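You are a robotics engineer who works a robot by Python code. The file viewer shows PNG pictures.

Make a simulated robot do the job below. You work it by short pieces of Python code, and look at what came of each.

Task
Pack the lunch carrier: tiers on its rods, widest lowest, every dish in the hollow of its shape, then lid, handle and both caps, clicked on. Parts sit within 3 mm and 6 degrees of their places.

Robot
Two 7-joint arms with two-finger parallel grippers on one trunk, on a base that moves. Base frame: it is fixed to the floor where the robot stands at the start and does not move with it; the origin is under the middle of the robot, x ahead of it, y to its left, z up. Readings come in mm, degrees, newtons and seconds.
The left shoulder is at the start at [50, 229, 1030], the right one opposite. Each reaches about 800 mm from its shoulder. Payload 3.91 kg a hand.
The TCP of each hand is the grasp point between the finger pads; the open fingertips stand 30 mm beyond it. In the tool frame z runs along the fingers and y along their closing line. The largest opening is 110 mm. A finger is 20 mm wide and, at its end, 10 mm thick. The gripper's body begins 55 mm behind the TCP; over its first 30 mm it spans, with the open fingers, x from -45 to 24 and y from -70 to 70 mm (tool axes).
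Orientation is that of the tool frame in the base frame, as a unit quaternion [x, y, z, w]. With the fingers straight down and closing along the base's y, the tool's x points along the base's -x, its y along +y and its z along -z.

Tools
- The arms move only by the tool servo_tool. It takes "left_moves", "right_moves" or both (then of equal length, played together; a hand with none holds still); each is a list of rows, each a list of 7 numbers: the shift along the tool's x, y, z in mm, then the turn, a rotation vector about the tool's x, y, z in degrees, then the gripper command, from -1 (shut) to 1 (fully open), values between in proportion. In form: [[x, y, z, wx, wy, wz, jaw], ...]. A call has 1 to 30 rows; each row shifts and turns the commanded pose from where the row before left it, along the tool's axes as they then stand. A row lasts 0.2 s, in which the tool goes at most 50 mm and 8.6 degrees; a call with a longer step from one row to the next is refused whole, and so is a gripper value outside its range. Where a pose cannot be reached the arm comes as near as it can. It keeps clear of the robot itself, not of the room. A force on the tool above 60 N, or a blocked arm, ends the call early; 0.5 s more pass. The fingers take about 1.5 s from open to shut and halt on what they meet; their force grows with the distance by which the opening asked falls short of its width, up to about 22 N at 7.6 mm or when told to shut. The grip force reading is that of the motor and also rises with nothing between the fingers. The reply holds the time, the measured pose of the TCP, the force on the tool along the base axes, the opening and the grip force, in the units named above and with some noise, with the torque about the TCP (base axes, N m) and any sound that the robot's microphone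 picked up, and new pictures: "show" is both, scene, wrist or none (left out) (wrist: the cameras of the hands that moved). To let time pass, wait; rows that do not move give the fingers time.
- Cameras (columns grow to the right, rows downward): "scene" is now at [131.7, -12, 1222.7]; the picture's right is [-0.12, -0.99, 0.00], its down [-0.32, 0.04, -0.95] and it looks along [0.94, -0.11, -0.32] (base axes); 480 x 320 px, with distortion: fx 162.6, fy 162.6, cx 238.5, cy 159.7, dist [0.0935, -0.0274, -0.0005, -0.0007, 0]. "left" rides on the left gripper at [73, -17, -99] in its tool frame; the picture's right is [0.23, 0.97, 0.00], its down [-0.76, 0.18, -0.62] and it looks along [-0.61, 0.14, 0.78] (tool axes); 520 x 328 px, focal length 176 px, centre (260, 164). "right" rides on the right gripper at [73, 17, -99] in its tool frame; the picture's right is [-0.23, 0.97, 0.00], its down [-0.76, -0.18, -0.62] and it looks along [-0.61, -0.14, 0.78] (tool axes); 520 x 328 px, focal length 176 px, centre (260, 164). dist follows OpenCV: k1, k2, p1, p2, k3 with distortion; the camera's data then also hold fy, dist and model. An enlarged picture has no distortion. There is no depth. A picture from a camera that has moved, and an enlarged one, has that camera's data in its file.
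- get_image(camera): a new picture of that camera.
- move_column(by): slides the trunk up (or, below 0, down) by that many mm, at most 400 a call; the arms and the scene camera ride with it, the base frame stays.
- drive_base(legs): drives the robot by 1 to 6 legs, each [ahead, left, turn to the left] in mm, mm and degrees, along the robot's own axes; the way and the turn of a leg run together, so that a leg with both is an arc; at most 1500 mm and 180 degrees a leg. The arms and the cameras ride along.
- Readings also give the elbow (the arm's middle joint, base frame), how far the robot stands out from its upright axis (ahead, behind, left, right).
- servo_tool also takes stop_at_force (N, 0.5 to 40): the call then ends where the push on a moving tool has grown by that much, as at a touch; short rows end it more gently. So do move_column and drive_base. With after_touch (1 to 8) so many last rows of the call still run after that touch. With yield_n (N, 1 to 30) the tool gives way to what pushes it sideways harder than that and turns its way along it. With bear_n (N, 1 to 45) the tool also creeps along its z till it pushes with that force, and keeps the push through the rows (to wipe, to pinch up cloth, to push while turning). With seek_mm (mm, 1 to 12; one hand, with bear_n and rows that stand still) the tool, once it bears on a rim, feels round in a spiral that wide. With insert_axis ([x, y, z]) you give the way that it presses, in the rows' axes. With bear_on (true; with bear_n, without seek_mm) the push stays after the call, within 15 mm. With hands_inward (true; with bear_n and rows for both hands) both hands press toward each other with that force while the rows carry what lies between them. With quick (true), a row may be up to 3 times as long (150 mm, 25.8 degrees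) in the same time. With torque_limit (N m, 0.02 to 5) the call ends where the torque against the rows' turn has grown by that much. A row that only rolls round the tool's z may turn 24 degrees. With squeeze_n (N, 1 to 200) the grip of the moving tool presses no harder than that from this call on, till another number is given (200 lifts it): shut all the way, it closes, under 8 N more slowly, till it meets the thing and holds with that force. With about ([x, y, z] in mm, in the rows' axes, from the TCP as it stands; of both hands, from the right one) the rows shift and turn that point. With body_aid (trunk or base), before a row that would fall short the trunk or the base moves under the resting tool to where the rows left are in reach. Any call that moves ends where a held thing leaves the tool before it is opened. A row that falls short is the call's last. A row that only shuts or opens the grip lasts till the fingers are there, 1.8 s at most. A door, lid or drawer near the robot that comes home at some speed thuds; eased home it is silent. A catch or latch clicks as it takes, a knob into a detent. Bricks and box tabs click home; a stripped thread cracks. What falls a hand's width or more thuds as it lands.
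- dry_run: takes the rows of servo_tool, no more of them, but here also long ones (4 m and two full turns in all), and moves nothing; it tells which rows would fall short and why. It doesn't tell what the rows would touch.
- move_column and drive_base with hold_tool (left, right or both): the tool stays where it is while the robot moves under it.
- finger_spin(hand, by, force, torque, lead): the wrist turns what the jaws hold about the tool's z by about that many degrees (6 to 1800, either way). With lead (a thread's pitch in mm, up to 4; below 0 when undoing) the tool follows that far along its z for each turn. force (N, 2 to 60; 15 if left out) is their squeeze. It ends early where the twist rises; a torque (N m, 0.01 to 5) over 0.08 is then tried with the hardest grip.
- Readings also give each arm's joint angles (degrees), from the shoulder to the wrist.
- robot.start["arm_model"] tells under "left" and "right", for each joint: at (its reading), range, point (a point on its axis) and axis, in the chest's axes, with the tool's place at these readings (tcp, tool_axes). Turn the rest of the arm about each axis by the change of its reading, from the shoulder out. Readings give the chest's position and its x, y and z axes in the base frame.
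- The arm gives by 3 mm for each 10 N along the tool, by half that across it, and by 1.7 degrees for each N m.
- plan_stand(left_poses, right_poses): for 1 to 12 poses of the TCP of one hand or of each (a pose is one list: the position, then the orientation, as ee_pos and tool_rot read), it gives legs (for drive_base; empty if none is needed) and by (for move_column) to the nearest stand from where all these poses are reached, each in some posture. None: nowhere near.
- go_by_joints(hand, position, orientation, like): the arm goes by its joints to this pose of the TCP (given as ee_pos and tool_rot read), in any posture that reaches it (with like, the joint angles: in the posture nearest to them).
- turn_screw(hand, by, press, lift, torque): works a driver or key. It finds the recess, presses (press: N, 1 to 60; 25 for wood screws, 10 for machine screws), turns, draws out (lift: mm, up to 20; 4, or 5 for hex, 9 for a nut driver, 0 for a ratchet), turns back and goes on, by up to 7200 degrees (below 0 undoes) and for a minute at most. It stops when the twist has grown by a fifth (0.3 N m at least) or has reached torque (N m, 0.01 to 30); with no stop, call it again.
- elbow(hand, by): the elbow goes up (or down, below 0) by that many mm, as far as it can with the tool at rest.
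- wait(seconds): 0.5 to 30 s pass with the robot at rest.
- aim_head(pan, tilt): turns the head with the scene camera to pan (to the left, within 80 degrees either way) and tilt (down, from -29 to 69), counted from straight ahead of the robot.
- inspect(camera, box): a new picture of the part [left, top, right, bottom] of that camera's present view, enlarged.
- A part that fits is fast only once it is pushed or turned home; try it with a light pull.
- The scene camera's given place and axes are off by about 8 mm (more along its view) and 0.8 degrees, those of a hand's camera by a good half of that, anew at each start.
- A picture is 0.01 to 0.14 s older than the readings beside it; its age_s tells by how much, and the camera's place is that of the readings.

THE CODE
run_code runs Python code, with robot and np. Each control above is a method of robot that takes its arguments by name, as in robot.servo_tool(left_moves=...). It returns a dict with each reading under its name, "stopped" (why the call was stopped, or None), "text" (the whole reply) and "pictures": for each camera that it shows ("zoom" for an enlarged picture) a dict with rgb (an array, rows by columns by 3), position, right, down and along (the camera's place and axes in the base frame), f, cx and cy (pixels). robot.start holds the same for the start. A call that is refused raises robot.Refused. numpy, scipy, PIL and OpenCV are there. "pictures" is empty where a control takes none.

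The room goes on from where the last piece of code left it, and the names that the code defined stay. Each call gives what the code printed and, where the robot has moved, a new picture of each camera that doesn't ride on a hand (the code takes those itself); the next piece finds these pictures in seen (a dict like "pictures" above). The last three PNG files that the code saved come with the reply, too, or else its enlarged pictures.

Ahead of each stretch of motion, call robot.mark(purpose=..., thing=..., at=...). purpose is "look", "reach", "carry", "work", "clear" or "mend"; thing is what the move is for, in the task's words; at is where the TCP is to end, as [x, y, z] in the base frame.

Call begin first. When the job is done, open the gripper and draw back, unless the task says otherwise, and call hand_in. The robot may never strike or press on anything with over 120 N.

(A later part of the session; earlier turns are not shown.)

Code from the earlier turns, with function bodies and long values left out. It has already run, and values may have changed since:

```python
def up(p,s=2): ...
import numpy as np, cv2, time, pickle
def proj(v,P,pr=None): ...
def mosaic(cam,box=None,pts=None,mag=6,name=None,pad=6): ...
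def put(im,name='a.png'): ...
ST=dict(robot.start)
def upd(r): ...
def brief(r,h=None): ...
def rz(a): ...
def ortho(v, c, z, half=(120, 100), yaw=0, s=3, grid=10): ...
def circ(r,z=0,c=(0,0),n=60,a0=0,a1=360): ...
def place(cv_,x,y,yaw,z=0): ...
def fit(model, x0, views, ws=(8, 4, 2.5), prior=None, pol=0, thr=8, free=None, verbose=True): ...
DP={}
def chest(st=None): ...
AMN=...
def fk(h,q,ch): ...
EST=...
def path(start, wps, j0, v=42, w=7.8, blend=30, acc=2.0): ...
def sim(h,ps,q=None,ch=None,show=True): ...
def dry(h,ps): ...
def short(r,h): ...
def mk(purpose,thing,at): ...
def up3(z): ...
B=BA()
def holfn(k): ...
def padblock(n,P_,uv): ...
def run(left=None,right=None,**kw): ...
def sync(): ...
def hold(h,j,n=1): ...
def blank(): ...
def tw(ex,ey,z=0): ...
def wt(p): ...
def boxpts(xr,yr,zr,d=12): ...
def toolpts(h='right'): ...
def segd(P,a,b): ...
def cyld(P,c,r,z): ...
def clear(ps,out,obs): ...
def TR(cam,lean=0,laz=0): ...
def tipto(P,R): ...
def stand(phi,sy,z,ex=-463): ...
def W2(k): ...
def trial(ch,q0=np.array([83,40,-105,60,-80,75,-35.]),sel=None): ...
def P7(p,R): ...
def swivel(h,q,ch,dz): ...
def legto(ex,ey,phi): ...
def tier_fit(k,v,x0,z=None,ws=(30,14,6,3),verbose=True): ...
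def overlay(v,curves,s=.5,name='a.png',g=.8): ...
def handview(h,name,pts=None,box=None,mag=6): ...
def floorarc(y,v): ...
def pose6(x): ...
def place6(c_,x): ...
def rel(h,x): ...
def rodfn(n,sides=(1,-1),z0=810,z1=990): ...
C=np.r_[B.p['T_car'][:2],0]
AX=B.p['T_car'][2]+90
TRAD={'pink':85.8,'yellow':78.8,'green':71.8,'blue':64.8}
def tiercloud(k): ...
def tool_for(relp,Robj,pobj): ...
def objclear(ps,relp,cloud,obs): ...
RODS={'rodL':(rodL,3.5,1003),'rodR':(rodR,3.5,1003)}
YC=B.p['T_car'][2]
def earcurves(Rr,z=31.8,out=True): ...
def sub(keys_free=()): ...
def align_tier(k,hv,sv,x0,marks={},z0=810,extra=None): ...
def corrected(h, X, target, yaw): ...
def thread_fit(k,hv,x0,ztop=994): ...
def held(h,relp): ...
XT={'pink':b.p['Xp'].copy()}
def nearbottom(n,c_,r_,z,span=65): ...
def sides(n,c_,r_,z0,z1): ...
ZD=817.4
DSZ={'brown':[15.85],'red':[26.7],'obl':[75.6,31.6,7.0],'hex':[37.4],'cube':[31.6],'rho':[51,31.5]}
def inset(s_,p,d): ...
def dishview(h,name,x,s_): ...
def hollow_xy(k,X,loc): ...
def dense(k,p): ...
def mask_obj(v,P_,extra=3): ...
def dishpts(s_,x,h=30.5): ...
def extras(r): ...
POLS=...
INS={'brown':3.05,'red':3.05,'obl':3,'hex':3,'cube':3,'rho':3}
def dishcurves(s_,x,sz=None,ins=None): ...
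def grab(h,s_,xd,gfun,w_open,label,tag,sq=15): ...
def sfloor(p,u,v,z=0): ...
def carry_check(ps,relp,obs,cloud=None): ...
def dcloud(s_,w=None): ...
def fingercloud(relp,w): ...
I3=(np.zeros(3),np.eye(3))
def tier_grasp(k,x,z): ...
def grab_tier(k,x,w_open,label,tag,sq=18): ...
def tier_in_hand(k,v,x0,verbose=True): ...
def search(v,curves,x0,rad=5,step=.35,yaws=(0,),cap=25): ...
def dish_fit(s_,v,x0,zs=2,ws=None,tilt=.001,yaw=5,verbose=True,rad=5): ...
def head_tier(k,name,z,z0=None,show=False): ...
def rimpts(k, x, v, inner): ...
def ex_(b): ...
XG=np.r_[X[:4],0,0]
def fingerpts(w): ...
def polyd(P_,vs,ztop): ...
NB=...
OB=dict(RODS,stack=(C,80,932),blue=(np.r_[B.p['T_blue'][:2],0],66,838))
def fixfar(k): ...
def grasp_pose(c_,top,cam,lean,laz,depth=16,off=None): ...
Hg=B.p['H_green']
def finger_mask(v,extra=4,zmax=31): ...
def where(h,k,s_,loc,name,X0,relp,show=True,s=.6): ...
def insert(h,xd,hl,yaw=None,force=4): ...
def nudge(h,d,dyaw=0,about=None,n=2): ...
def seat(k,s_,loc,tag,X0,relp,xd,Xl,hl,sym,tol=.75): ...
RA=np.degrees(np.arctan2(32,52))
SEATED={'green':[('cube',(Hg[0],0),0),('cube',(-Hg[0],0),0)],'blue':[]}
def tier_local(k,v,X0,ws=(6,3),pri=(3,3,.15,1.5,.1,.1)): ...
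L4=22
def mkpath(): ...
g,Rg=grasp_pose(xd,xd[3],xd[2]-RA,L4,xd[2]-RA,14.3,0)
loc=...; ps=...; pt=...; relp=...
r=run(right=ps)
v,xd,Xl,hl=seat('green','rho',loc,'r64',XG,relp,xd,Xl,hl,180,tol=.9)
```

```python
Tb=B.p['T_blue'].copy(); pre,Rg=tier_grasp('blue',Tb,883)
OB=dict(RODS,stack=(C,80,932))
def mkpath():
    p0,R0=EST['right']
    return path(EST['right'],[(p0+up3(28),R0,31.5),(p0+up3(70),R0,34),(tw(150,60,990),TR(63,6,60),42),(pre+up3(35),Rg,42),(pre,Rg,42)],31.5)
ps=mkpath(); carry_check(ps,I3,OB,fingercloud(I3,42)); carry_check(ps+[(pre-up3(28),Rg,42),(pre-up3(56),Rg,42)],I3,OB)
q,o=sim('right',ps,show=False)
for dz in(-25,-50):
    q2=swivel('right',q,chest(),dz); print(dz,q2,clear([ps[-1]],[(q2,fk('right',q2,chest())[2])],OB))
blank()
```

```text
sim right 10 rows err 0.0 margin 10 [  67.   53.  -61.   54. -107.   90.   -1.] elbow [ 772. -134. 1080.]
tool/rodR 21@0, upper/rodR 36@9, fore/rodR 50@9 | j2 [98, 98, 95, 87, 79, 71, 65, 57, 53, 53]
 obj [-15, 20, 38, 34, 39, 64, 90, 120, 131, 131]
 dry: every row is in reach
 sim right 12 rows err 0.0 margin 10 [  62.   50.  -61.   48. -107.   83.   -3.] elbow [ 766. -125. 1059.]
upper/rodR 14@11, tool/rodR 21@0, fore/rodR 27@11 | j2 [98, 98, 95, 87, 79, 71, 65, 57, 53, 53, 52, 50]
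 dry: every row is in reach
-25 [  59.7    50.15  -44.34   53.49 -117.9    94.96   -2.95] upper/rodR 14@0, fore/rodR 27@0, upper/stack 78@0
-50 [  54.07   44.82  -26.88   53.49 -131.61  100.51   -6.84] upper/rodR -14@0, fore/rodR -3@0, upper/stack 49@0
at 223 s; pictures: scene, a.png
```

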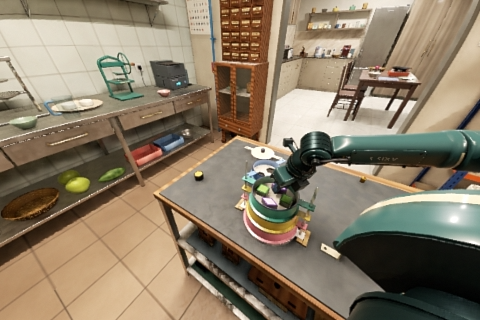

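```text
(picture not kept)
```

```python
pre,Rg=tier_grasp('blue',Tb,898)
mk('clear','second rhombus dish',EST['right'][0]); r=run(right=hold('right',31.5))
mk('reach','narrowest tier (blue)',pre-up3(71)); r=run(right=mkpath()); print(r['right_elbow'])
if r['right_elbow'][2]<1120:
    r=upd(robot.elbow(hand='right',by=float(1150-r['right_elbow'][2]))); short(r,'right'); print(r['right_elbow']); sync()
v=handview('right','r65',circ(52,810,Tb[:2])[0]); x=tier_fit('blue',v,Tb); print(x[:3]-Tb)
xg=fit(lambda x,v:place(dense('blue',x[4:]),*x[:4]),np.r_[x,B.p['H_blue']],[v],ws=(5,2.5),pol=1,thr=25,prior=[5,5,5,3,.001,1]); print(B.p['H_blue'])
overlay(v,[place(dense('blue',xg[4:]),*xg[:4])],s=.7)
carry_check(path(EST['right'],[(pre-up3(71),Rg,42)],42),I3,OB)
vs=mosaic('scene',pts=np.array([tw(a,b,z) for a in(-70,70) for b in(-110,110) for z in(880,940)]),name='s18'); put(up({'rgb':vs['img']},1.5),'b.png')
```

```text
right t=223.9 p=[766.3, 5.6, 936.5] F=[-0.1, 1.1, -0.6] M=[-0.01, -0.02, 0.03] w=31.7 g=0.0 q=[56, 97, -67, 134, -112, 65, 52]
   tcp [767.1   5.  934.8] off [-0.   0.6  0.9] [ 0.05  0.05 -0.11]
right t=226.5 p=[963.1, 96.8, 897.7] F=[-0.4, 0.2, 0.2] M=[0.05, 0.06, -0.01] w=41.9 g=0.0 q=[68, 53, -59, 54, -108, 92, -1]
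   tcp [963.6  97.7 897.3] off [-0.4  0.4 -0.7] [-0.2   0.07  0.04]
[771.5, -132.5, 1083.7]
right t=228.2 p=[963.3, 97.2, 897.8] F=[0.5, -0.5, 0.3] M=[0.0, -0.01, 0.03] w=41.9 g=0.1 q=[92, 55, -108, 54, -80, 78, 0]
[778.7, -131.7, 1147.4]
fit [965.56, 98.72, -35.23, 806.56] n [60] / 60 med 0.88
[ 1.52  1.37 -0.1 ]
fit [965.17, 98.37, -35.18, 805.33, 31.03, 39.43] n [115] / 120 med 0.04
[31.03 38.87]
 sim right 4 rows err 0.0 margin 39 [  83.   52. -108.   48.  -77.   70.   -2.] elbow [ 776. -115. 1117.]
upper/rodR 60@3, fore/rodR 73@3, tool/stack 83@3 | j2 [54, 53, 52, 51]
 dry: every row is in reach
at 228 s; pictures: scene, a.png, b.png
```

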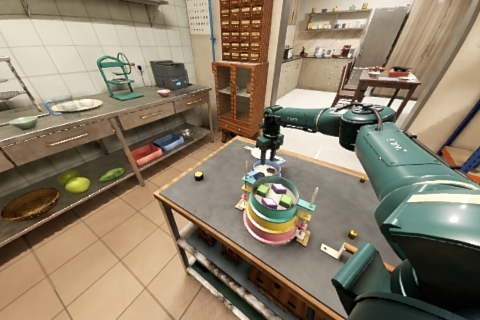

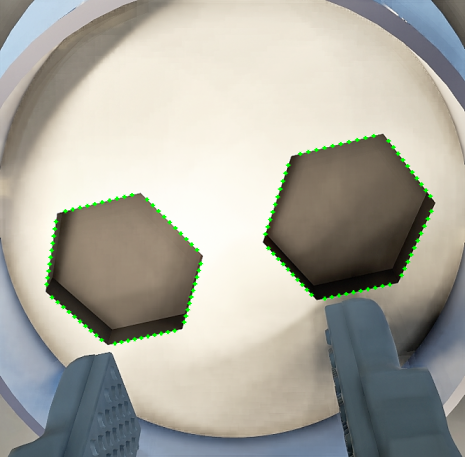

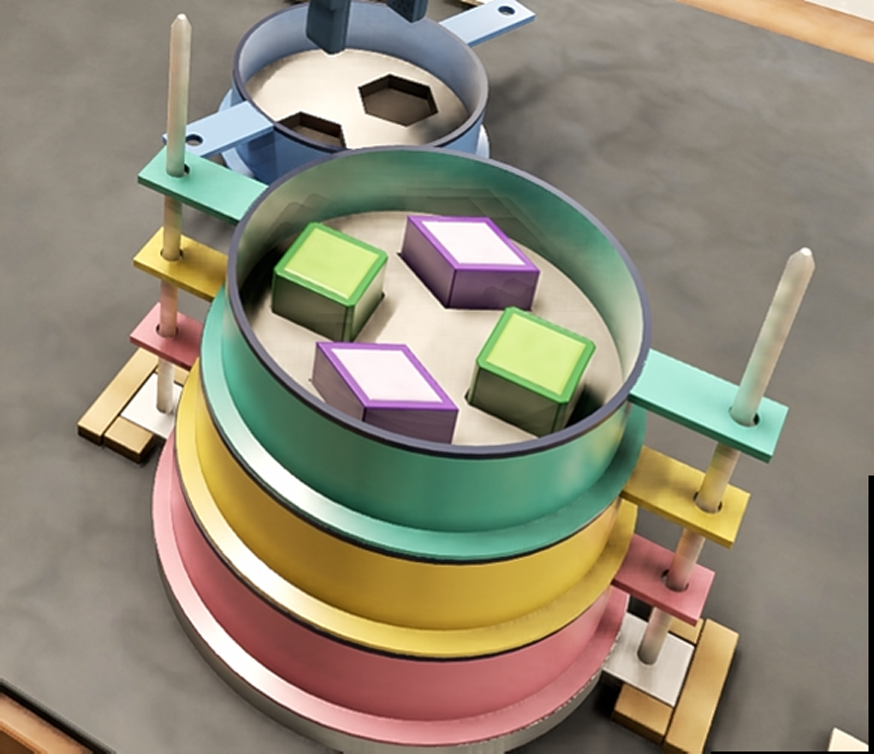

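```python
B.p['H_blue']=xg[4:].copy(); x=xg[:4]
x6,relp=grab_tier('blue',x,42,'blue tier','r66',sq=15)
if x6 is not None:
    pt,Rt=tool_for(relp,rz(YC),C+up3(982)); p0,R0=EST['right']
    ps=path(EST['right'],[(p0+up3(140),R0,0),(tw(135,60,1066),TR(35),0),(pt+up3(58),Rt,0),(pt,Rt,0)],0,v=38)
    ok=carry_check(ps,relp,OB,tiercloud('blue'))
```

```text
right t=229.8 p=[964.1, 98.0, 827.2] F=[0.2, 0.0, 1.1] M=[0.0, 0.0, -0.01] w=41.9 g=0.2 q=[82, 51, -106, 47, -78, 70, -3]
   tcp [963.4  98.  827.1] off [-1.8 -0.4  0. ] [-0.17  0.12  0.03]
fit [963.66, 97.38, -35.21, 806.02] n [47] / 60 med 0.05
off [ 0.29 -0.62] tip-insert -8.951888523735988
right t=230.8 p=[964.2, 97.9, 827.3] F=[0.0, -0.2, -0.4] M=[0.01, 0.0, 0.0] w=27.7 g=14.5 q=[82, 51, -106, 47, -78, 70, -3]
   tcp [963.4  97.8 827.1] off [ 0.  -0.2  0.1] [ 0.01 -0.03  0.  ]
fit [963.13, 97.57, -35.09, 806.22, -0.04, 0.06] n [161] / 254 med 0.23
[-0.3  -0.09 20.92]
 sim right 16 rows err 0.0 margin 13 [ 114.   82. -107.  123.  -83.   94.  108.] elbow [ 759. -278. 1169.]
tool/rodL 63@15, tool/rodR 63@15, upper/rodR 65@0 | j2 [52, 54, 55, 56, 58, 61, 65, 67, 70, 73, 75, 77, 79, 80, 81, 82]
 obj [87, 87, 87, 86, 78, 65, 65, 76, 65, 49, 36, 31, 32, 29, 19, 6]
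 dry: every row is in reach
at 231 s; pictures: scene, a.png
```

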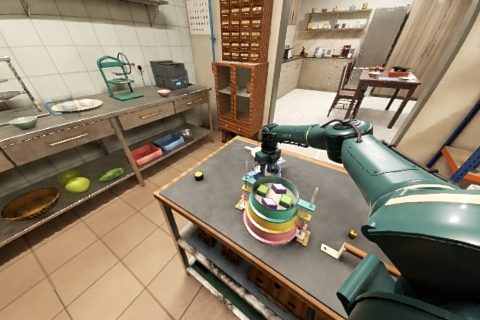

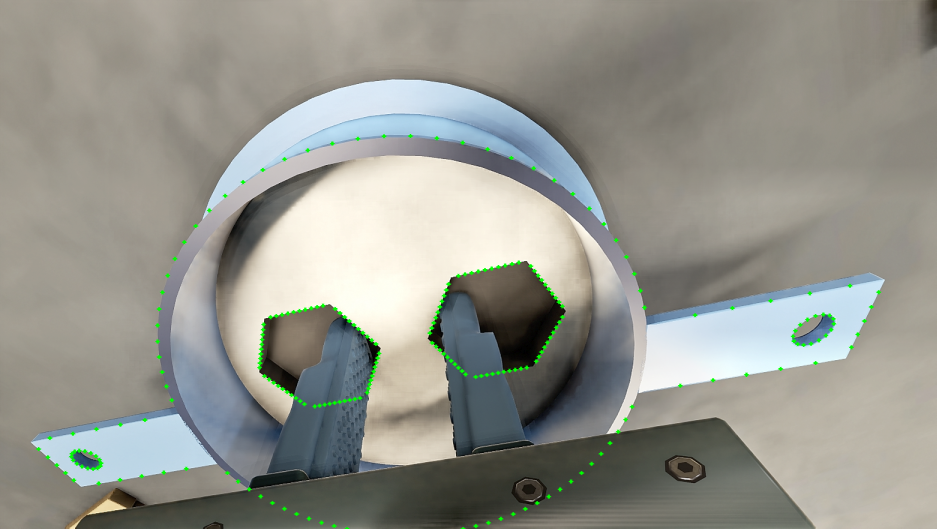

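```python
mk('carry','blue tier onto the rods',pt); r=run(right=ps); print(r['right_elbow'])
v=handview('right','r67',box=[90,0,480,220],mag=4); x8,cs=tier_in_hand('blue',v,held('right',relp)); print(rel('right',x8)[0],x8[:3]-B.p['T_car'])
vs=mosaic('scene',pts=np.array([tw(a,b,z) for a in(-30,30) for b in(-120,120) for z in(900,1030)]),name='s19'); put(vs['img'],'b.png')
X,adjh=align_tier('blue','r67','s19',x8,{},z0=936,extra=lambda b:b.edge('s19',['X'],lambda X:place6(earcurves(TRAD['blue']),X),thr=15,name='ear2'))
overlay(v,[place6(earcurves(65.1),X),rodfn('r67',z0=936,z1=995)(B.p['T_car'],B.p['half'],B.p['rr'])],s=.7)
```

```text
right t=234.4 p=[737.4, 19.5, 1000.6] F=[-0.3, -0.4, -1.6] M=[0.0, -0.02, 0.04] w=27.9 g=14.4 q=[114, 82, -107, 123, -84, 94, 108]
   tcp [ 737.4   19.  1000.8] off [-0.1 -1.6 -2.1] [0.28 0.12 0.15]
[757.6, -281.9, 1166.8]
fit [737.09, 19.3, -99.92, 979.94, 0.29, 0.18] n [157] / 254 med 0.18
[-0.27 -0.13 20.89] [-0.17 -1.51  0.16]
X [737.1, 18.72, -99.9, 979.96, 0.27, 0.1] +- [0.44, 0.12, 0.05, 0.88, 0.06, 0.15]
v_r67 [0.03, -0.57, 0.01, -0.01, 0.0, 0.0] +- [0.45, 0.17, 0.88, 0.04, 0.04, 0.04]
v_s19 [0.35, 0.1, -0.01, 0.01, -0.01, -0.01] +- [0.44, 0.49, 0.88, 0.05, 0.06, 0.05]
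{'r67:hol': (35, 0.1), 'r67:ear': (32, 0.38), 's19:hol': (44, 0.18), 's19:ear': (32, 0.17), 's19:rod': (48, 0.13), 's19:ear2': (60, 0.18)}
offset to rods [-0.16 -2.09  0.17]
at 234 s; pictures: scene, b.png, a.png
```

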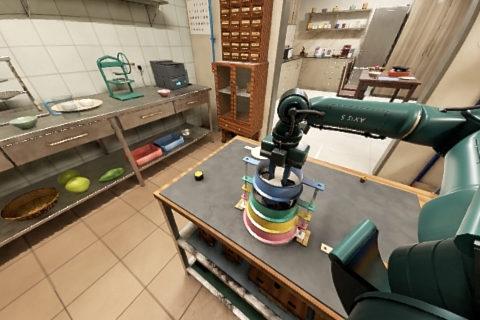

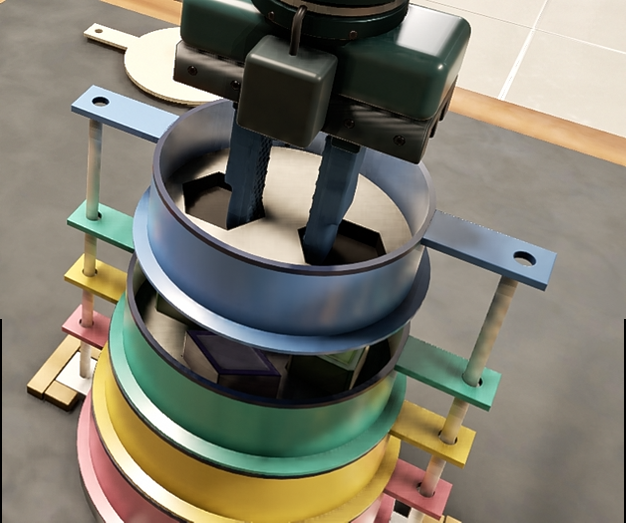

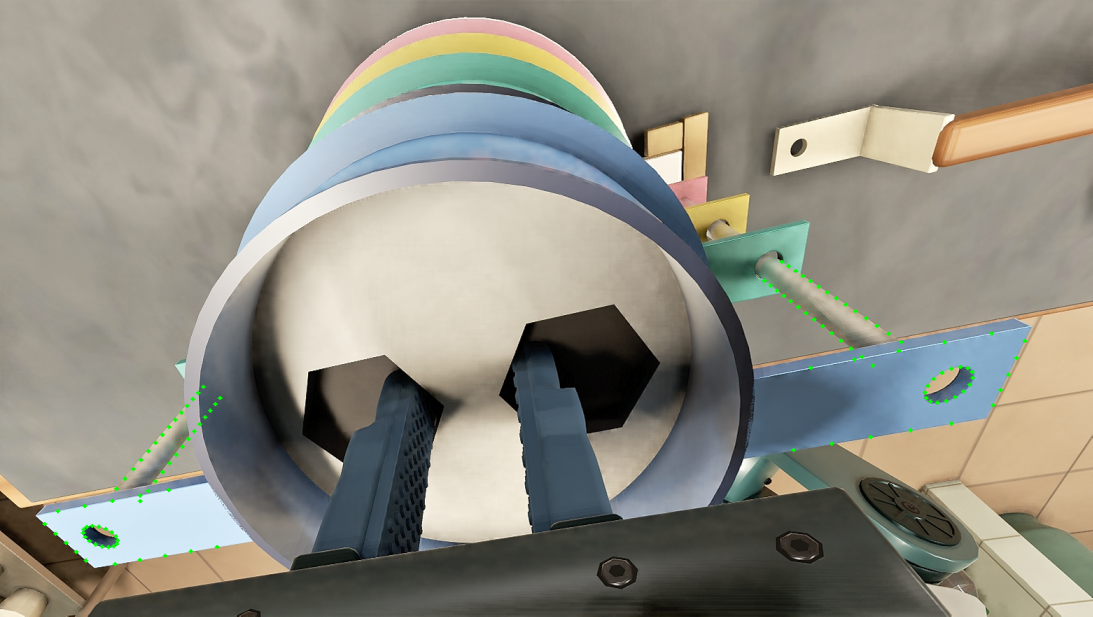

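```python
p,R=EST['right']; pt=p+np.r_[C[:2]-X[:2],-.5]; D=X[3]-.5-943.6
zs=[0,2,5,9,14,20,D-10,D-6,D-3,D-1,D+1,D+3,D+5]
r=run(right=[(pt-up3(z),R,0) for z in zs],stop_at_force=5)
v=handview('right','r68',box=[90,0,480,220],mag=4); x8,cs=tier_in_hand('blue',v,held('right',relp)); print(rel('right',x8)[0],x8[:3]-B.p['T_car'])
vs=mosaic('scene',pts=np.array([tw(a,b,z) for a in(-70,30) for b in(-120,120) for z in(870,1010)]),name='s20'); put(up({'rgb':vs['img']},1.4),'b.png')
X,adjh=align_tier('blue','r68','s20',x8,{},z0=936,extra=lambda b:b.edge('s20',['X'],lambda X:place6(earcurves(TRAD['blue']),X),thr=15,name='ear2'))
```

```text
STOPPED: stopped in row 13 (right hand): the force on the tool changed by as much as was asked; the comm
right t=237.8 p=[738.5, 21.7, 966.4] F=[-0.6, -0.1, 0.7] M=[-0.02, -0.04, -0.01] w=27.3 g=14.1 q=[109, 82, -109, 123, -88, 88, 108]
   tcp [737.2  21.2 964.4] off [-0.4  0.   4.9] [-0.    0.06  0.14]
fit [736.78, 21.44, -99.79, 943.52, 0.1, 0.23] n [142] / 254 med 0.14
[-0.29 -0.14 20.88] [-0.48  0.63  0.28]
X [737.36, 21.45, -99.83, 943.64, 0.1, 0.11] +- [0.48, 0.13, 0.05, 0.88, 0.07, 0.15]
v_r68 [0.6, 0.01, 0.16, 0.0, 0.0, -0.0] +- [0.48, 0.18, 0.88, 0.04, 0.04, 0.04]
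v_s20 [-0.0, 0.17, -0.16, -0.0, -0.0, 0.01] +- [0.46, 0.5, 0.88, 0.05, 0.06, 0.05]
{'r68:hol': (34, 0.09), 'r68:ear': (21, 0.35), 's20:hol': (48, 0.11), 's20:ear': (26, 0.2), 's20:rod': (45, 0.19), 's20:ear2': (50, 0.18)}
offset to rods [0.1  0.64 0.24]
at 238 s; pictures: scene, b.png
```

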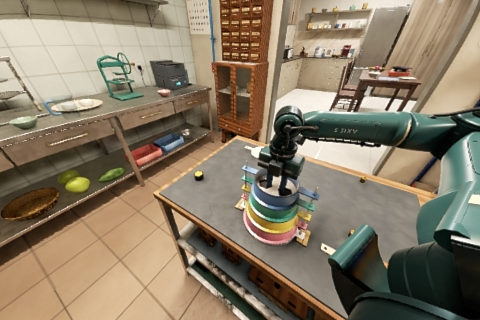

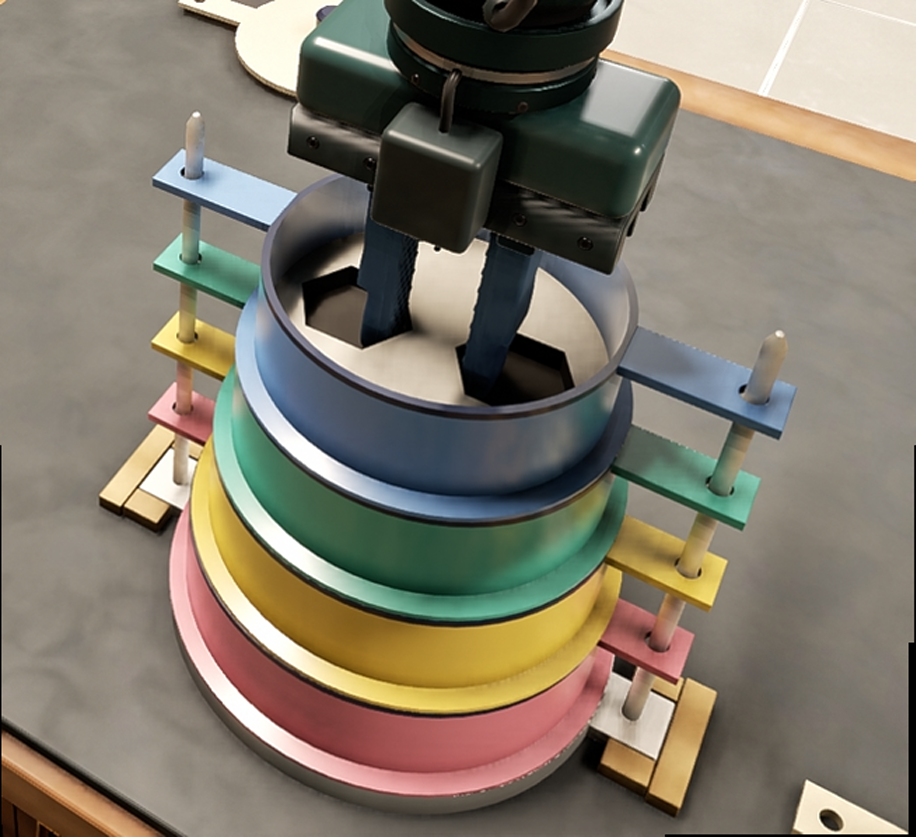

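```python
XB=np.r_[X[:4],0,0]; XT['blue']=XB
OB=dict(RODS,stack=(C,73,976),handle=(tw(-1,-350),15,855))
p0,R0=EST['right']
ps=path(EST['right'],[(p0+up3(50),R0,42),(tw(-10,-15,1062),TR(62),54)],40)
if carry_check(ps,I3,OB,fingercloud(I3,47)):
    mk('clear','blue tier',tw(-10,-15,1062)); r=run(right=hold('right',40))
    p0,R0=EST['right']; r=run(right=path(EST['right'],[(p0+up3(50),R0,42),(tw(-10,-15,1062),TR(62),54)],40))
    mk('reach','hexagonal dish',tw(-10,-360,1062))
    r=upd(robot.drive_base(legs=[legto(-464,-175,25)])); brief(r,'right'); sync(); print(wt(np.array(r['robot x, y, heading'][:2])),wt(EST['right'][0]))
    az=DP['hexR'][2]; g,Rg=grasp_pose(DP['hexR'],ZD,az,0,0,16); pre=g+up3(40)
    ps=path(EST['right'],[(pre+up3(50),Rg,54),(pre,Rg,54)],54); ok=carry_check(ps+[(g,Rg,54)],I3,OB,fingercloud(I3,54))
blank()
```

```text
sim right 11 rows err 0.0 margin 11 [119.  82. -99. 123. -76. 104.  48.] elbow [ 755. -281. 1175.]
tool/rodR 43@0, tool/rodL 43@0, tool/stack 57@0 | j2 [82, 82, 82, 82, 82, 82, 82, 82, 82, 82, 82]
 obj [-28, 2, 14, 20, 26, 31, 37, 43, 49, 54, 56]
 dry: every row is in reach
right t=238.3 p=[738.2, 22.6, 965.3] F=[-0.1, -0.2, -0.2] M=[0.0, -0.02, 0.01] w=40.6 g=0.0 q=[109, 83, -109, 123, -88, 88, 107]
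   tcp [737.8  21.  963.5] off [ 0.6 -0.1 -0.9] [-0.07 -0.22 -0.06]
right t=240.9 p=[726.6, 8.5, 1064.4] F=[0.0, -0.7, 1.2] M=[0.03, 0.01, 0.01] w=53.4 g=0.0 q=[114, 82, -94, 123, -76, 105, 48]
   tcp [ 724.4    7.1 1063.6] off [-0.4 -0.7  1.6] [ 0.24  0.12 -0.09]
stopped : None | t : 243.3 | robot x, y, heading : [249.8, -68.0, 15.8] | chest position : [249.6, -67.5, 1147.2] | stands out : [431.0, 295.0, 499.0, 596.0] | right_ee_pos : [665.6, -314.1, 1063.2] | right_tool_rot : [0.996, 0.087, 0.002, -0.002] | right_ft_force : [0.1, 1.3, 0.4] | right_moment : [0.0, -0.03, 0.03] | right_grip_width : 53.4 | right_gripper_force : 0.0 | right_joint angles : [114.5, 82.3, -94.2, 123.1, -75.9, 104.6, 48.5] | right_elbow : [498.1, -551.5, 1173.4] | 
[-464.41 -172.68    0.  ] [ -12.42 -344.48 1063.74]
 sim right 8 rows err 0.0 margin 9 [  92.   93. -120.  130. -109.   69.   45.] elbow [ 447. -572. 1137.]
tool/handle 41@7, fore/handle 119@7, tool/rodR 193@1 | j2 [84, 88, 92, 95, 98, 97, 96, 92]
 obj [167, 138, 105, 74, 52, 42, 42, 42]
 dry: every row is in reach
at 243 s; pictures: scene, a.png
```

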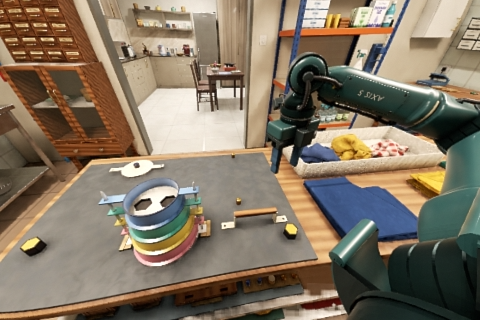

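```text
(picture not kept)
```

```python
vs=mosaic('scene',pts=np.array([tw(a,b,z) for a in(-90,420) for b in(-420,330) for z in(790,1005)]),name='s21'); print(vs['n'],vs['img'].shape)
u=proj(vs,np.array([tw(0,-280,820)]))[0].astype(int); put(up({'rgb':vs['img'][u[1]-150:u[1]+110,u[0]-230:u[0]+260]},2.5),'b.png')
mk('reach','hexagonal dish',g); r=run(right=ps)
DSZ['hex']=[38]; xd=np.r_[DP['hexR'][:3],ZD,0,0]; v=dishview('right','r69',xd,'hex')
put(ortho(v,xd,ZD,(28,26),xd[2],12,grid=5))
```

```text
20 (1079, 1892, 3)
right t=245.2 p=[613.1, -349.1, 871.9] F=[0.6, 0.1, 0.3] M=[0.0, -0.03, 0.0] w=53.4 g=0.1 q=[90, 96, -110, 134, -104, 76, 44]
   tcp [ 612.2 -351.   871.2] off [-1.5 -0.4 -0.2] [ 0.14  0.06 -0.32]
at 245 s; pictures: scene, b.png, a.png
```

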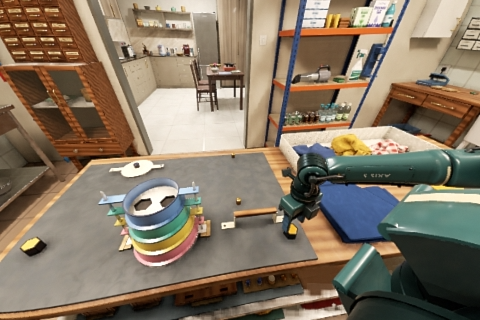

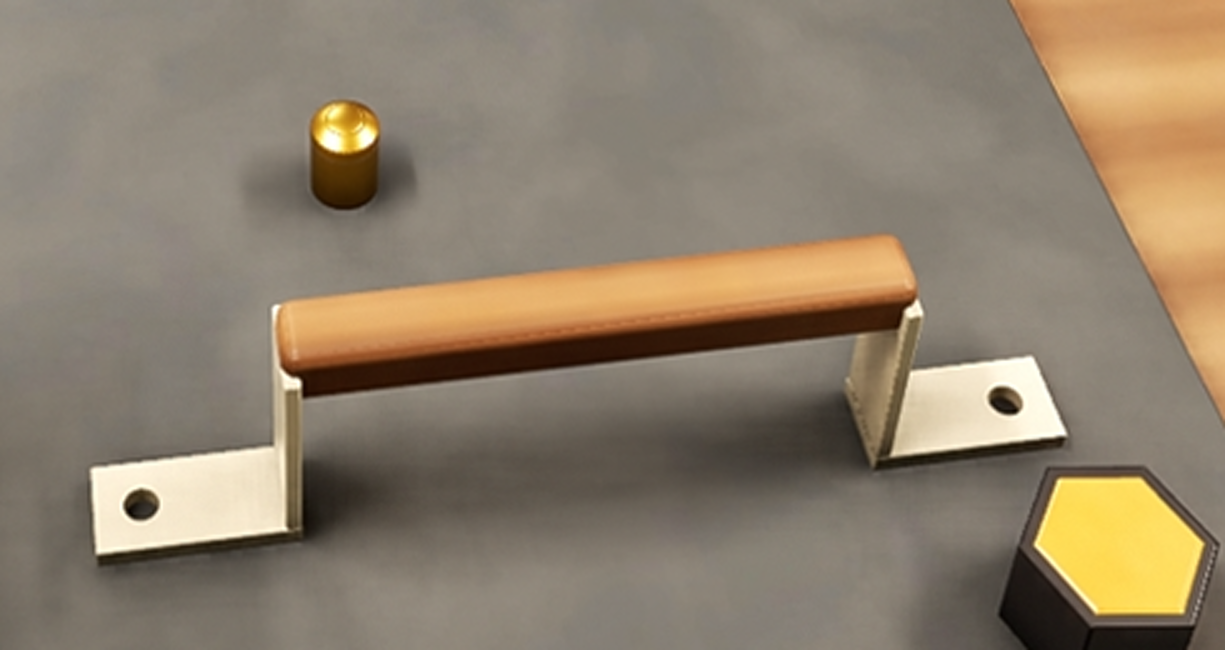

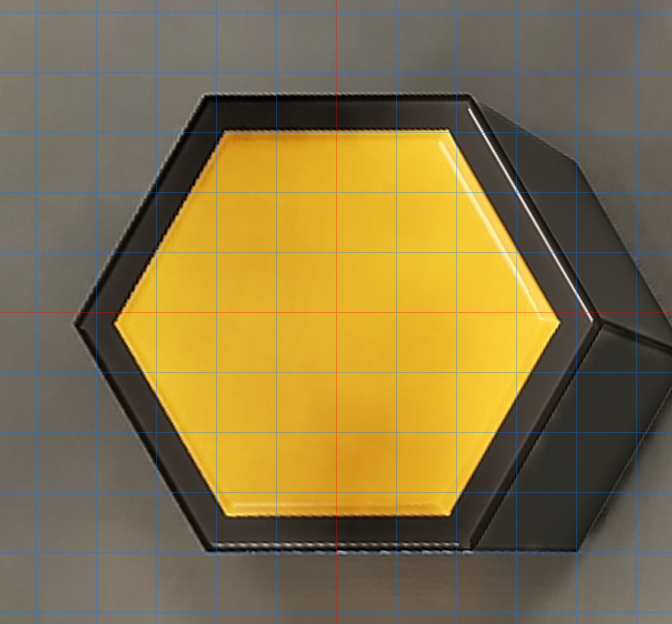

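```python
POLS['hex']=(1,(-1,-1,1)); INS['hex']=3.0; Hb=B.p['H_blue']
xd=dish_fit('hex',v,xd)
xd3,relp=grab('right','hex',xd,lambda x:grasp_pose(x,x[3],x[2],0,0,16.5),51,'hexagonal dish','r70')
if xd3 is not None:
    loc=(Hb[0],0); hp=hollow_xy('blue',XB,loc); print(wt(hp)); pt,Rt=tool_for(relp,rz(XB[2]+180),hp+up3(34.5)); p0,R0=EST['right']
    ps=path(EST['right'],[(p0+up3(130),R0,0),(tw(-60,-130,1060),TR(70),0),(pt+up3(66),Rt,0),(pt,Rt,0)],0)
    if carry_check(ps,relp,OB,np.vstack([dcloud('hex'),fingercloud(relp,38)])): ok=True
```

```text
fit [614.2, -351.51, 12.15, 818.06, 0.0, 0.0] n [108] / 108 med 0.26
right t=246.4 p=[615.7, -350.4, 831.1] F=[0.9, 0.0, 1.1] M=[0.0, 0.01, -0.01] w=51.7 g=0.1 q=[86, 92, -114, 130, -109, 68, 45]
   tcp [ 616.8 -350.2  830.9] off [ 2.6  1.3 -0.7] [ 0.04 -0.1   0.13]
fit [615.21, -350.5, 12.06, 817.5, 0.0, 0.0] n [108] / 108 med 0.24
in hand frame [-1.66 -0.09 13.37]
right t=247.3 p=[615.6, -350.5, 831.1] F=[0.0, 0.7, 0.7] M=[0.01, -0.02, -0.01] w=37.3 g=13.0 q=[86, 92, -114, 130, -109, 68, 45]
   tcp [ 616.7 -350.3  830.9] off [-0.1 -0.1 -0. ] [ 0.   -0.   -0.02]
fit [615.26, -350.6, 12.15, 817.39, 0.0, 0.0] n [90] / 108 med 0.17
in hand frame [-1.53 -0.03 13.47]
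[  0.12 -30.38 943.64]
 sim right 16 rows err 0.0 margin 8 [ 97.  24. -93.  90. -84.  90.   1.] elbow [ 668. -302. 1180.]
tool/rodR 51@15, tool/handle 51@0, tool/stack 71@15 | j2 [93, 96, 97, 96, 89, 81, 72, 63, 55, 47, 40, 33, 27, 24, 24, 24]
 obj [29, 29, 37, 63, 80, 97, 123, 118, 84, 58, 33, 18, 32, 19, -14, -28]
 dry: every row is in reach
at 247 s; pictures: scene, a.png
```

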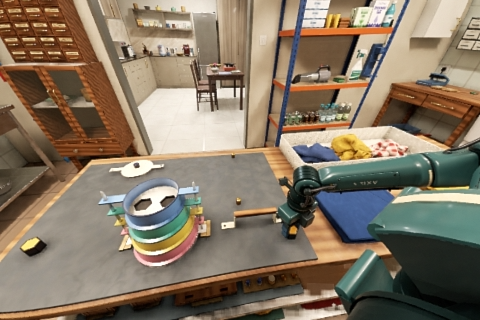

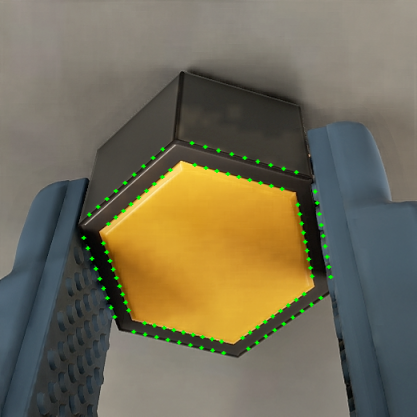

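```python
ps=path(EST['right'],[(p0+up3(130),R0,0),(tw(-65,-115,1065),TR(72),0),(pt+up3(70),Rt,0),(pt,Rt,0)],0)
print(objclear(ps,relp,np.vstack([dcloud('hex'),fingercloud(relp,38)]),OB))
mk('carry','hexagonal dish into its hollow',pt-up3(15)); r=run(right=ps); print(r['right_elbow'])
v,xd,Xl,hl=where('right','blue','hex',loc,'r71',XB,relp,s=.7)
```

```text
[29, 29, 38, 64, 81, 99, 126, 115, 82, 58, 37, 26, 37, 21, -14, -28]
right t=251.0 p=[732.6, -7.2, 991.2] F=[-0.1, 0.5, 0.2] M=[-0.02, -0.01, -0.02] w=37.3 g=13.4 q=[99, 24, -96, 90, -82, 88, 1]
   tcp [731.8  -8.6 991.4] off [-0.5 -1.  -0.2] [-0.24  0.31  0.05]
[667.7, -298.1, 1189.8]
fit [737.65, 20.59, -99.93, 943.47, 0.02, 0.0] n [144] / 224 med 0.25
   hollows only [737.69  20.62 -99.91 943.64   0.     0.  ]
dish-hollow [-0.82 -0.17 34.49] tilt [-0.26  0.31] yaw -179.84969502169218
at 251 s; pictures: scene, a.png
```

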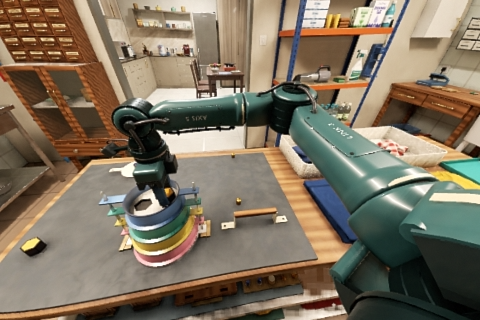

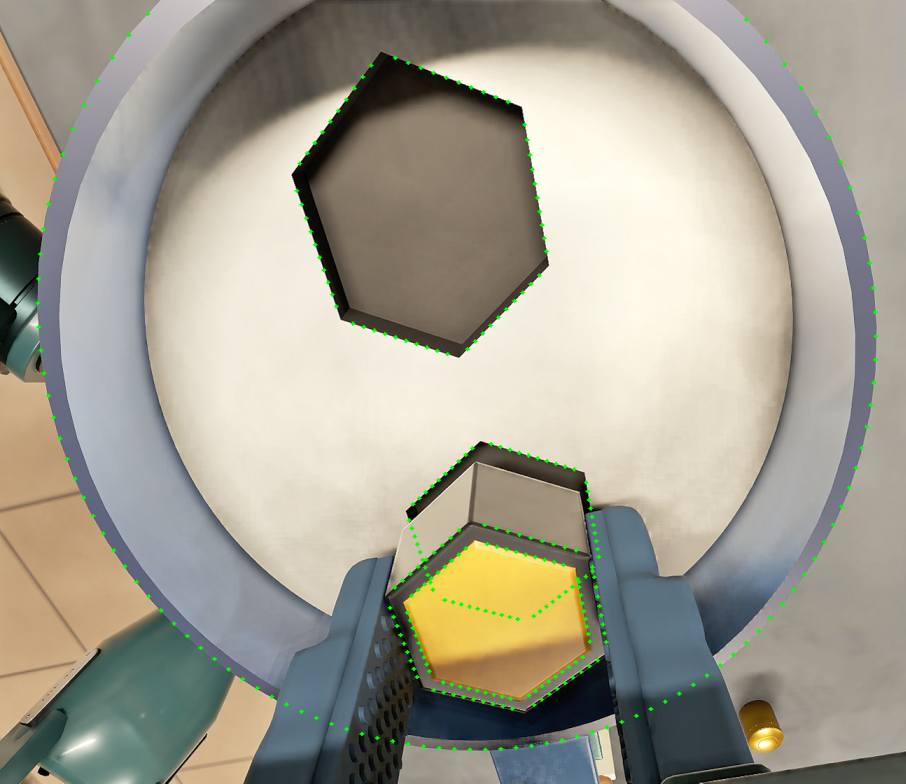

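```python
import inspect as _i
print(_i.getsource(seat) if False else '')
v,xd,Xl,hl=seat('blue','hex',loc,'r72',XB,relp,xd,Xl,hl,60,tol=.9)
```

```text
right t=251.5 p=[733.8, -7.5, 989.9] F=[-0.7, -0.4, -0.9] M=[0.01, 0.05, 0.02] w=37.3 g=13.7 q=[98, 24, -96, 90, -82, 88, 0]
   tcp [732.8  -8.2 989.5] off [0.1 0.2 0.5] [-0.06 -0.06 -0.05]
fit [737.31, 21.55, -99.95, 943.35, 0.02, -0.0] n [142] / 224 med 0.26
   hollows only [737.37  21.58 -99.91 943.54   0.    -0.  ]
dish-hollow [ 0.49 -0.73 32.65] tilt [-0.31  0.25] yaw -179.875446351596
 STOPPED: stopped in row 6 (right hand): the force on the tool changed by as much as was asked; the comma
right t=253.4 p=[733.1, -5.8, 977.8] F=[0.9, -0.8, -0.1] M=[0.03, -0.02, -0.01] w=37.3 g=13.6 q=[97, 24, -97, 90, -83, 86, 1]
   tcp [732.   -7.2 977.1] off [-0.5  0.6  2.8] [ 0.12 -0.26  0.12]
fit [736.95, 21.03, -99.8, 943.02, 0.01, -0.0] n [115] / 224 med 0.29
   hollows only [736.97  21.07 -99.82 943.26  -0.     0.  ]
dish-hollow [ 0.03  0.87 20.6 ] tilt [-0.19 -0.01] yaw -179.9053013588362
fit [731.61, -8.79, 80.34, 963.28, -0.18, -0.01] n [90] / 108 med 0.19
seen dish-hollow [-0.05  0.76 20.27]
at 253 s; pictures: scene, a.png
```

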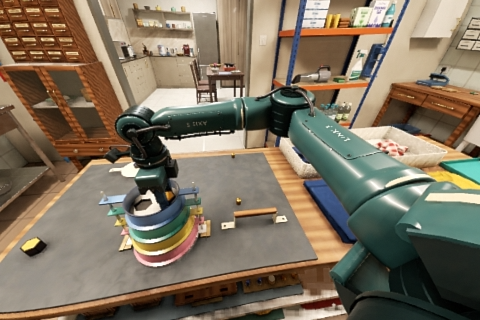

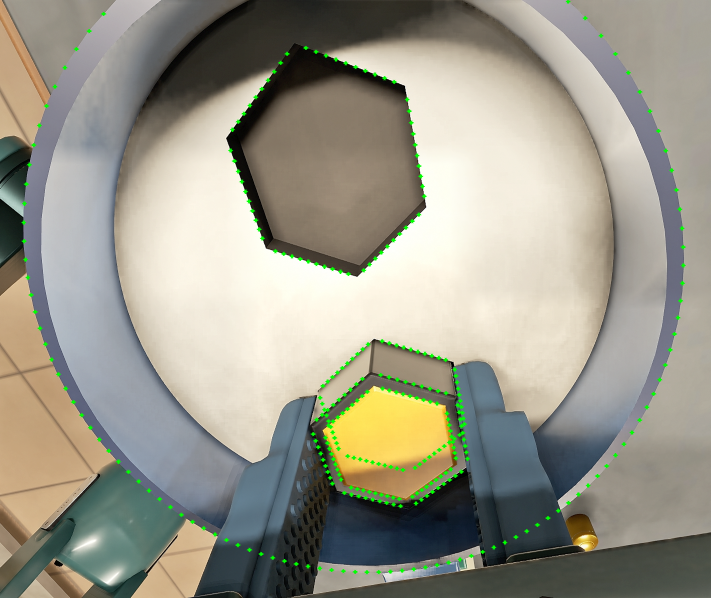

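```python
mk('clear','hexagonal dish',EST['right'][0])
r=hold('right',44)
SEATED['blue'].append(('hex',(Hb[0],0),0))
import os,glob
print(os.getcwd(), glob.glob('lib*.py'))
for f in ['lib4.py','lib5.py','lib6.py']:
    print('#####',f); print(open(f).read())
```

```text
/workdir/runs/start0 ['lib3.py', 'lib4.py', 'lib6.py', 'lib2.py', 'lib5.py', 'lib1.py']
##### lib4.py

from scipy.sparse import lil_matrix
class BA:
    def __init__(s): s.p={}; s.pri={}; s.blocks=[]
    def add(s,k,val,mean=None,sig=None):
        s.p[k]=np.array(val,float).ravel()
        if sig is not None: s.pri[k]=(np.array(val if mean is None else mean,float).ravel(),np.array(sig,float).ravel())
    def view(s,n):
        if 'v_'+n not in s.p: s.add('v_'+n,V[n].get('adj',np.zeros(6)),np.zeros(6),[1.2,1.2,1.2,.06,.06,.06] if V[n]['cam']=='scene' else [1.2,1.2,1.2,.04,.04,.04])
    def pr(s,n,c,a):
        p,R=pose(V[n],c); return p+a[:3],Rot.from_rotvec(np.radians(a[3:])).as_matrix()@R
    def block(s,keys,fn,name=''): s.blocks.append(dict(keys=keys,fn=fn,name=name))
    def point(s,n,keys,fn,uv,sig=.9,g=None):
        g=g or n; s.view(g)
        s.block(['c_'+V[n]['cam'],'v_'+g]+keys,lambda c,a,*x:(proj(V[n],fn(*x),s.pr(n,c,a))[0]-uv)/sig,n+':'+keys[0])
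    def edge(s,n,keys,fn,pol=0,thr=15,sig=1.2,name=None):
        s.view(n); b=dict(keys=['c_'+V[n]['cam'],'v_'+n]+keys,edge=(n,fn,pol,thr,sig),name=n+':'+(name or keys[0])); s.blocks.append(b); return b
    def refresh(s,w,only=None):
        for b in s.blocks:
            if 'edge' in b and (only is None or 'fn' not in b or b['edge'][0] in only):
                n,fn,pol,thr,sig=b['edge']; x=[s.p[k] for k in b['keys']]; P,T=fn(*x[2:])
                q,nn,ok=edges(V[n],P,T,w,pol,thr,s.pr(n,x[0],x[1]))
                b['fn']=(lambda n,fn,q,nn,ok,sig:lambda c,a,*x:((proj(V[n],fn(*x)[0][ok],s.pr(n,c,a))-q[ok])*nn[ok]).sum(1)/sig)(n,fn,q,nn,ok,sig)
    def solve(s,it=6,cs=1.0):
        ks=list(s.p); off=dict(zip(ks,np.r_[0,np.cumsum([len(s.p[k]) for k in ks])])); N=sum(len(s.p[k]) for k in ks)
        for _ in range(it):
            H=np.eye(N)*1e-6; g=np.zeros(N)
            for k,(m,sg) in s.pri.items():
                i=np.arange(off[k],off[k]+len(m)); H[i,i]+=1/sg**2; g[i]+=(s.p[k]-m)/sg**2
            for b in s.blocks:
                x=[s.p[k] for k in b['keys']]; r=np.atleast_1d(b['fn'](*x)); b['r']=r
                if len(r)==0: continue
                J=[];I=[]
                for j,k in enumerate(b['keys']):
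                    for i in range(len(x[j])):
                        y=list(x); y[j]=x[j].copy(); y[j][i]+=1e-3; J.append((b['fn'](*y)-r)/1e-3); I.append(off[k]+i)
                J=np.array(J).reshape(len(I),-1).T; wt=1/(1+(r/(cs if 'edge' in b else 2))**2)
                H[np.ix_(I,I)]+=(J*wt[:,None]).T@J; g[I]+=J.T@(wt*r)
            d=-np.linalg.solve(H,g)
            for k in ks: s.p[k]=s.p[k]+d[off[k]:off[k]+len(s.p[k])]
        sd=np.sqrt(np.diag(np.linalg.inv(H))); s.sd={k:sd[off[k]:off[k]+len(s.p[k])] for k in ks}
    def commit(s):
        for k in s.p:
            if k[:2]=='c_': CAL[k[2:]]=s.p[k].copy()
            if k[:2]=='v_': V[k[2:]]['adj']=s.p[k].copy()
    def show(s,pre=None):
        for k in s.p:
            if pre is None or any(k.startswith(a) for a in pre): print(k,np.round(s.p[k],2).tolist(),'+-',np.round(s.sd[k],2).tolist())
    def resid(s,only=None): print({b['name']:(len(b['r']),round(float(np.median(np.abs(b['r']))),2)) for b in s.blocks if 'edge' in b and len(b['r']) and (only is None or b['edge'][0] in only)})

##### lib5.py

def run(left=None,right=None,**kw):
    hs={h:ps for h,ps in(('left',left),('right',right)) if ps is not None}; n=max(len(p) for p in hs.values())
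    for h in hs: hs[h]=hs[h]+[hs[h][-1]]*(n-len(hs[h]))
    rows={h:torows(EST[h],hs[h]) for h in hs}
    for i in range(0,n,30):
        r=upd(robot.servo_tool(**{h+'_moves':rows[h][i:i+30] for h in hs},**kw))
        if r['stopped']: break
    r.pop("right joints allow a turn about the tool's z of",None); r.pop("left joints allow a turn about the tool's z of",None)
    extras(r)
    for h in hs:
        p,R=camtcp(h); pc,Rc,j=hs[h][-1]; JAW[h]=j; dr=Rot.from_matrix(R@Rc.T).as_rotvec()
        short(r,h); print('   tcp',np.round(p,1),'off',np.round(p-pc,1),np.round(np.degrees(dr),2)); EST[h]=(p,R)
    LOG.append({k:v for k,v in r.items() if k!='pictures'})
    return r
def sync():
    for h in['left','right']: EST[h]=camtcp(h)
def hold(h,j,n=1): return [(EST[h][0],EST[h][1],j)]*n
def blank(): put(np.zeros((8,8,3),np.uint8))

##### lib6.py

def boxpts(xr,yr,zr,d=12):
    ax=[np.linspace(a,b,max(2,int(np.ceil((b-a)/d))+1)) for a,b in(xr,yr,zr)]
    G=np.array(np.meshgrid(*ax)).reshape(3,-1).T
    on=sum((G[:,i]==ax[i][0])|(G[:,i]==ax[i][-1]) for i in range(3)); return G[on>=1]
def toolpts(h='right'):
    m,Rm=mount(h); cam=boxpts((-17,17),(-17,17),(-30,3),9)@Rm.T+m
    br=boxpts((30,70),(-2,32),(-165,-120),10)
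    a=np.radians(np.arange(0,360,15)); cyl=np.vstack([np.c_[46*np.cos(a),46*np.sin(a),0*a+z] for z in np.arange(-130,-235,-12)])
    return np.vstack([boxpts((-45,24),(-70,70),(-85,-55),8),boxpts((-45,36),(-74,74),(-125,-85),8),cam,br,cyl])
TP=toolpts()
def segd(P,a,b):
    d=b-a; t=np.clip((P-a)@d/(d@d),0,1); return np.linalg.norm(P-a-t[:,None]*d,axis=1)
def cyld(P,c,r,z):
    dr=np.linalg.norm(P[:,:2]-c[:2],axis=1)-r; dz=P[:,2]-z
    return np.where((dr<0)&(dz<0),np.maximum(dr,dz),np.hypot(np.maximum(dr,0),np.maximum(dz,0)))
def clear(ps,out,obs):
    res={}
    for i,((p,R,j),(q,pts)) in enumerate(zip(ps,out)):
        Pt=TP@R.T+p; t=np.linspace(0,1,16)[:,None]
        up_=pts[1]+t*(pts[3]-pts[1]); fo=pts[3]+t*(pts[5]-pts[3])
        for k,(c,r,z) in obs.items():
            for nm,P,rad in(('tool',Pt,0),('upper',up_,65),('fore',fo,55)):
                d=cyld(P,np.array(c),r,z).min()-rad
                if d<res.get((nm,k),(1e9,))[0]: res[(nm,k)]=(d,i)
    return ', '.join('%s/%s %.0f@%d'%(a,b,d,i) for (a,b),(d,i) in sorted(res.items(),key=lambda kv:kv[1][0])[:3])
at 253 s; pictures: none, as the robot has not moved
```

```python
import inspect as _i
print(chest(), ST['robot x, y, heading'], Hb, DP['hexL'], XB)
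print({k:v for k,v in ST.items() if 'stand' in k or 'out' in k})
print(AMN['right']['rng'].tolist())
```

```text
(array([ 248.3,  -67.8, 1149.5]), array([[ 0.96, -0.27,  0.  ],
       [ 0.27,  0.96,  0.  ],
       [ 0.  ,  0.  ,  1.  ]])) [249.8, -67.9, 15.8] [31.03 39.43] [819.1  375.   -14.66] [737.36  21.45 -99.83 943.64   0.     0.  ]
{'stands out': [554.0, 295.0, 499.0, 399.0], "right joints allow a turn about the tool's z of": [170.0, -170.0]}
[[-66.0, 170.0], [-23.0, 147.0], [-147.0, 147.0], [2.0, 144.0], [-164.0, 164.0], [-115.0, 115.0], [-172.0, 172.0]]
at 253 s; pictures: none, as the robot has not moved
```

```python
def fromch(ch0,ch1,p,R):
    M=ch1[1]@ch0[1].T; return ch1[0]+M@(p-ch0[0]),M@R
q0=np.array(ST['right_joint angles']); p0,R0=EST['right']
lidxy=B.p['T_lid'][:2]
def trial2(phi,sy,z,camH,lean,laz,camL,verbose=True):
    ch=stand(phi,sy,z,ex=-464)
    q,_=sim('right',path((p0,R0),[(np.r_[p0[:2],1065],R0,44)],44),q0,chest(),False)
    cur=fk('right',q,ch)[:2]
    a,Ra=grasp_pose(DP['hexL'],ZD,camH+AX,0,0,16.5)
    p1=path(cur,[(np.r_[a[:2],900],Ra,50),(a,Ra,50)],44); q1,o1=sim('right',p1,q,ch,False)
    b=hollow_xy('blue',XB,(-Hb[0],0))+up3(34); Rb=TR(90)
    p2=path((a,Ra),[(np.r_[a[:2],1000],Ra,0),(np.r_[b[:2],1050],Rb,0),(b,Rb,0)],0); q2,o2=sim('right',p2,q1,ch,False)
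    c,Rc=grasp_pose(lidxy,823,camL+AX,lean,laz+AX,20)
    p3=path((b,Rb),[(np.r_[b[:2],1060],Rb,0),(c-110*Rc[:,2],Rc,0),(c,Rc,0)],0); q3,o3=sim('right',p3,q2,ch,False)
    e=[np.linalg.norm(fk('right',qq,ch)[0]-t) for qq,t in((q1,a),(q2,b),(q3,c))]
    print((phi,sy,z,camH,lean,laz,camL),'cur',np.round(wt(cur[0])),np.round(e),*[np.round(x).astype(int).tolist() for x in(q1,q2,q3)])
    print('    ',clear(p1,o1,OB),'|',clear(p2,o2,OB),'|',clear(p3,o3,OB))
for args in [(62,-70,1149,55.4,24,24,24),(62,-70,1100,55.4,24,24,24),(62,-70,1149,115.4,24,24,24),(62,-40,1149,55.4,20,22,22),(62,-70,1120,115.4,24,24,24),(55,-70,1149,115.4,28,24,24),(70,-40,1130,115.4,20,22,22)]: trial2(*args)
print(fk('right',q0,chest())[2])
```

```text
(62, -70, 1149, 55.4, 24, 24, 24) cur [-173.  384. 1064.] [0. 0. 0.] [84, 37, -105, 71, -89, 71, 41] [109, 106, -102, 137, -89, 98, 4] [76, 47, -103, 24, -78, 49, 16]
     fore/rodL 48@12, upper/rodL 55@12, upper/stack 77@12 | tool/rodL 54@15, fore/rodL 55@0, tool/stack 57@15 | upper/stack 50@15, fore/stack 50@15, tool/rodL 63@0
(62, -70, 1100, 55.4, 24, 24, 24) cur [-173.  384. 1015.] [0. 0. 0.] [89, 38, -104, 75, -87, 76, 42] [101, 103, -83, 136, -79, 104, 5] [73, 53, -74, 34, -106, 60, 21]
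     fore/rodL 29@12, upper/rodL 34@12, upper/stack 51@12 | fore/rodL 36@0, upper/rodL 40@0, tool/rodL 54@15 | upper/stack 4@15, fore/stack 11@15, upper/rodR 18@13
(62, -70, 1149, 115.4, 24, 24, 24) cur [-173.  384. 1064.] [0. 0. 0.] [83, 37, -102, 71, -90, 72, -19] [107, 106, -100, 137, -88, 98, 4] [76, 48, -102, 24, -80, 49, 16]
     fore/rodL 44@9, upper/rodL 51@9, upper/stack 71@9 | fore/rodL 51@0, tool/rodL 54@15, tool/stack 57@15 | upper/stack 49@15, fore/stack 50@15, tool/rodL 63@0
(62, -40, 1149, 55.4, 20, 22, 22) cur [-173.  414. 1064.] [0. 0. 0.] [85, 42, -106, 79, -90, 70, 44] [111, 113, -101, 139, -89, 101, -1] [77, 50, -105, 24, -75, 53, 14]
     fore/rodL 55@12, upper/rodL 61@12, upper/stack 82@12 | tool/rodL 54@15, tool/stack 57@15, fore/rodL 62@0 | upper/stack 54@15, upper/rodL 57@15, fore/stack 58@15
(62, -70, 1120, 115.4, 24, 24, 24) cur [-173.  384. 1035.] [0. 0. 0.] [86, 38, -101, 73, -89, 75, -18] [112, 104, -97, 136, -84, 103, 5] [80, 51, -102, 31, -84, 52, 20]
     fore/rodL 32@8, upper/rodL 38@8, upper/stack 55@8 | fore/rodL 39@0, upper/rodL 45@0, tool/rodL 54@15 | upper/stack 38@15, fore/stack 41@15, upper/rodR 56@14
(55, -70, 1149, 115.4, 28, 24, 24) cur [-127.  373. 1064.] [0. 0. 0.] [83, 30, -102, 69, -91, 73, -20] [106, 98, -100, 135, -88, 95, 2] [76, 43, -100, 27, -86, 45, 19]
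     fore/rodL 39@8, upper/rodL 46@8, upper/stack 68@8 | fore/rodL 47@0, upper/rodL 53@0, tool/rodL 54@15 | fore/stack 42@15, upper/stack 45@15, tool/rodL 61@6
(70, -40, 1130, 115.4, 20, 22, 22) cur [-230.  419. 1045.] [0. 0. 0.] [85, 51, -103, 82, -91, 73, -14] [99, 120, -87, 140, -84, 101, 1] [75, 63, -95, 34, -86, 55, 21]
     fore/rodL 48@10, upper/rodL 51@10, upper/stack 69@10 | tool/rodL 54@15, fore/rodL 54@0, upper/rodL 56@0 | upper/stack 46@15, fore/stack 52@15, tool/rodL 63@0
[[ 341.29 -212.53 1149.5 ]
 [ 358.85 -274.49 1149.5 ]
 [ 450.24 -287.85 1160.39]
 [ 666.51 -299.47 1184.72]
 [ 700.72 -207.6  1181.1 ]
 [ 731.74   -6.39 1168.51]
 [ 731.72   -6.35 1113.51]]
at 253 s; pictures: none, as the robot has not moved
```

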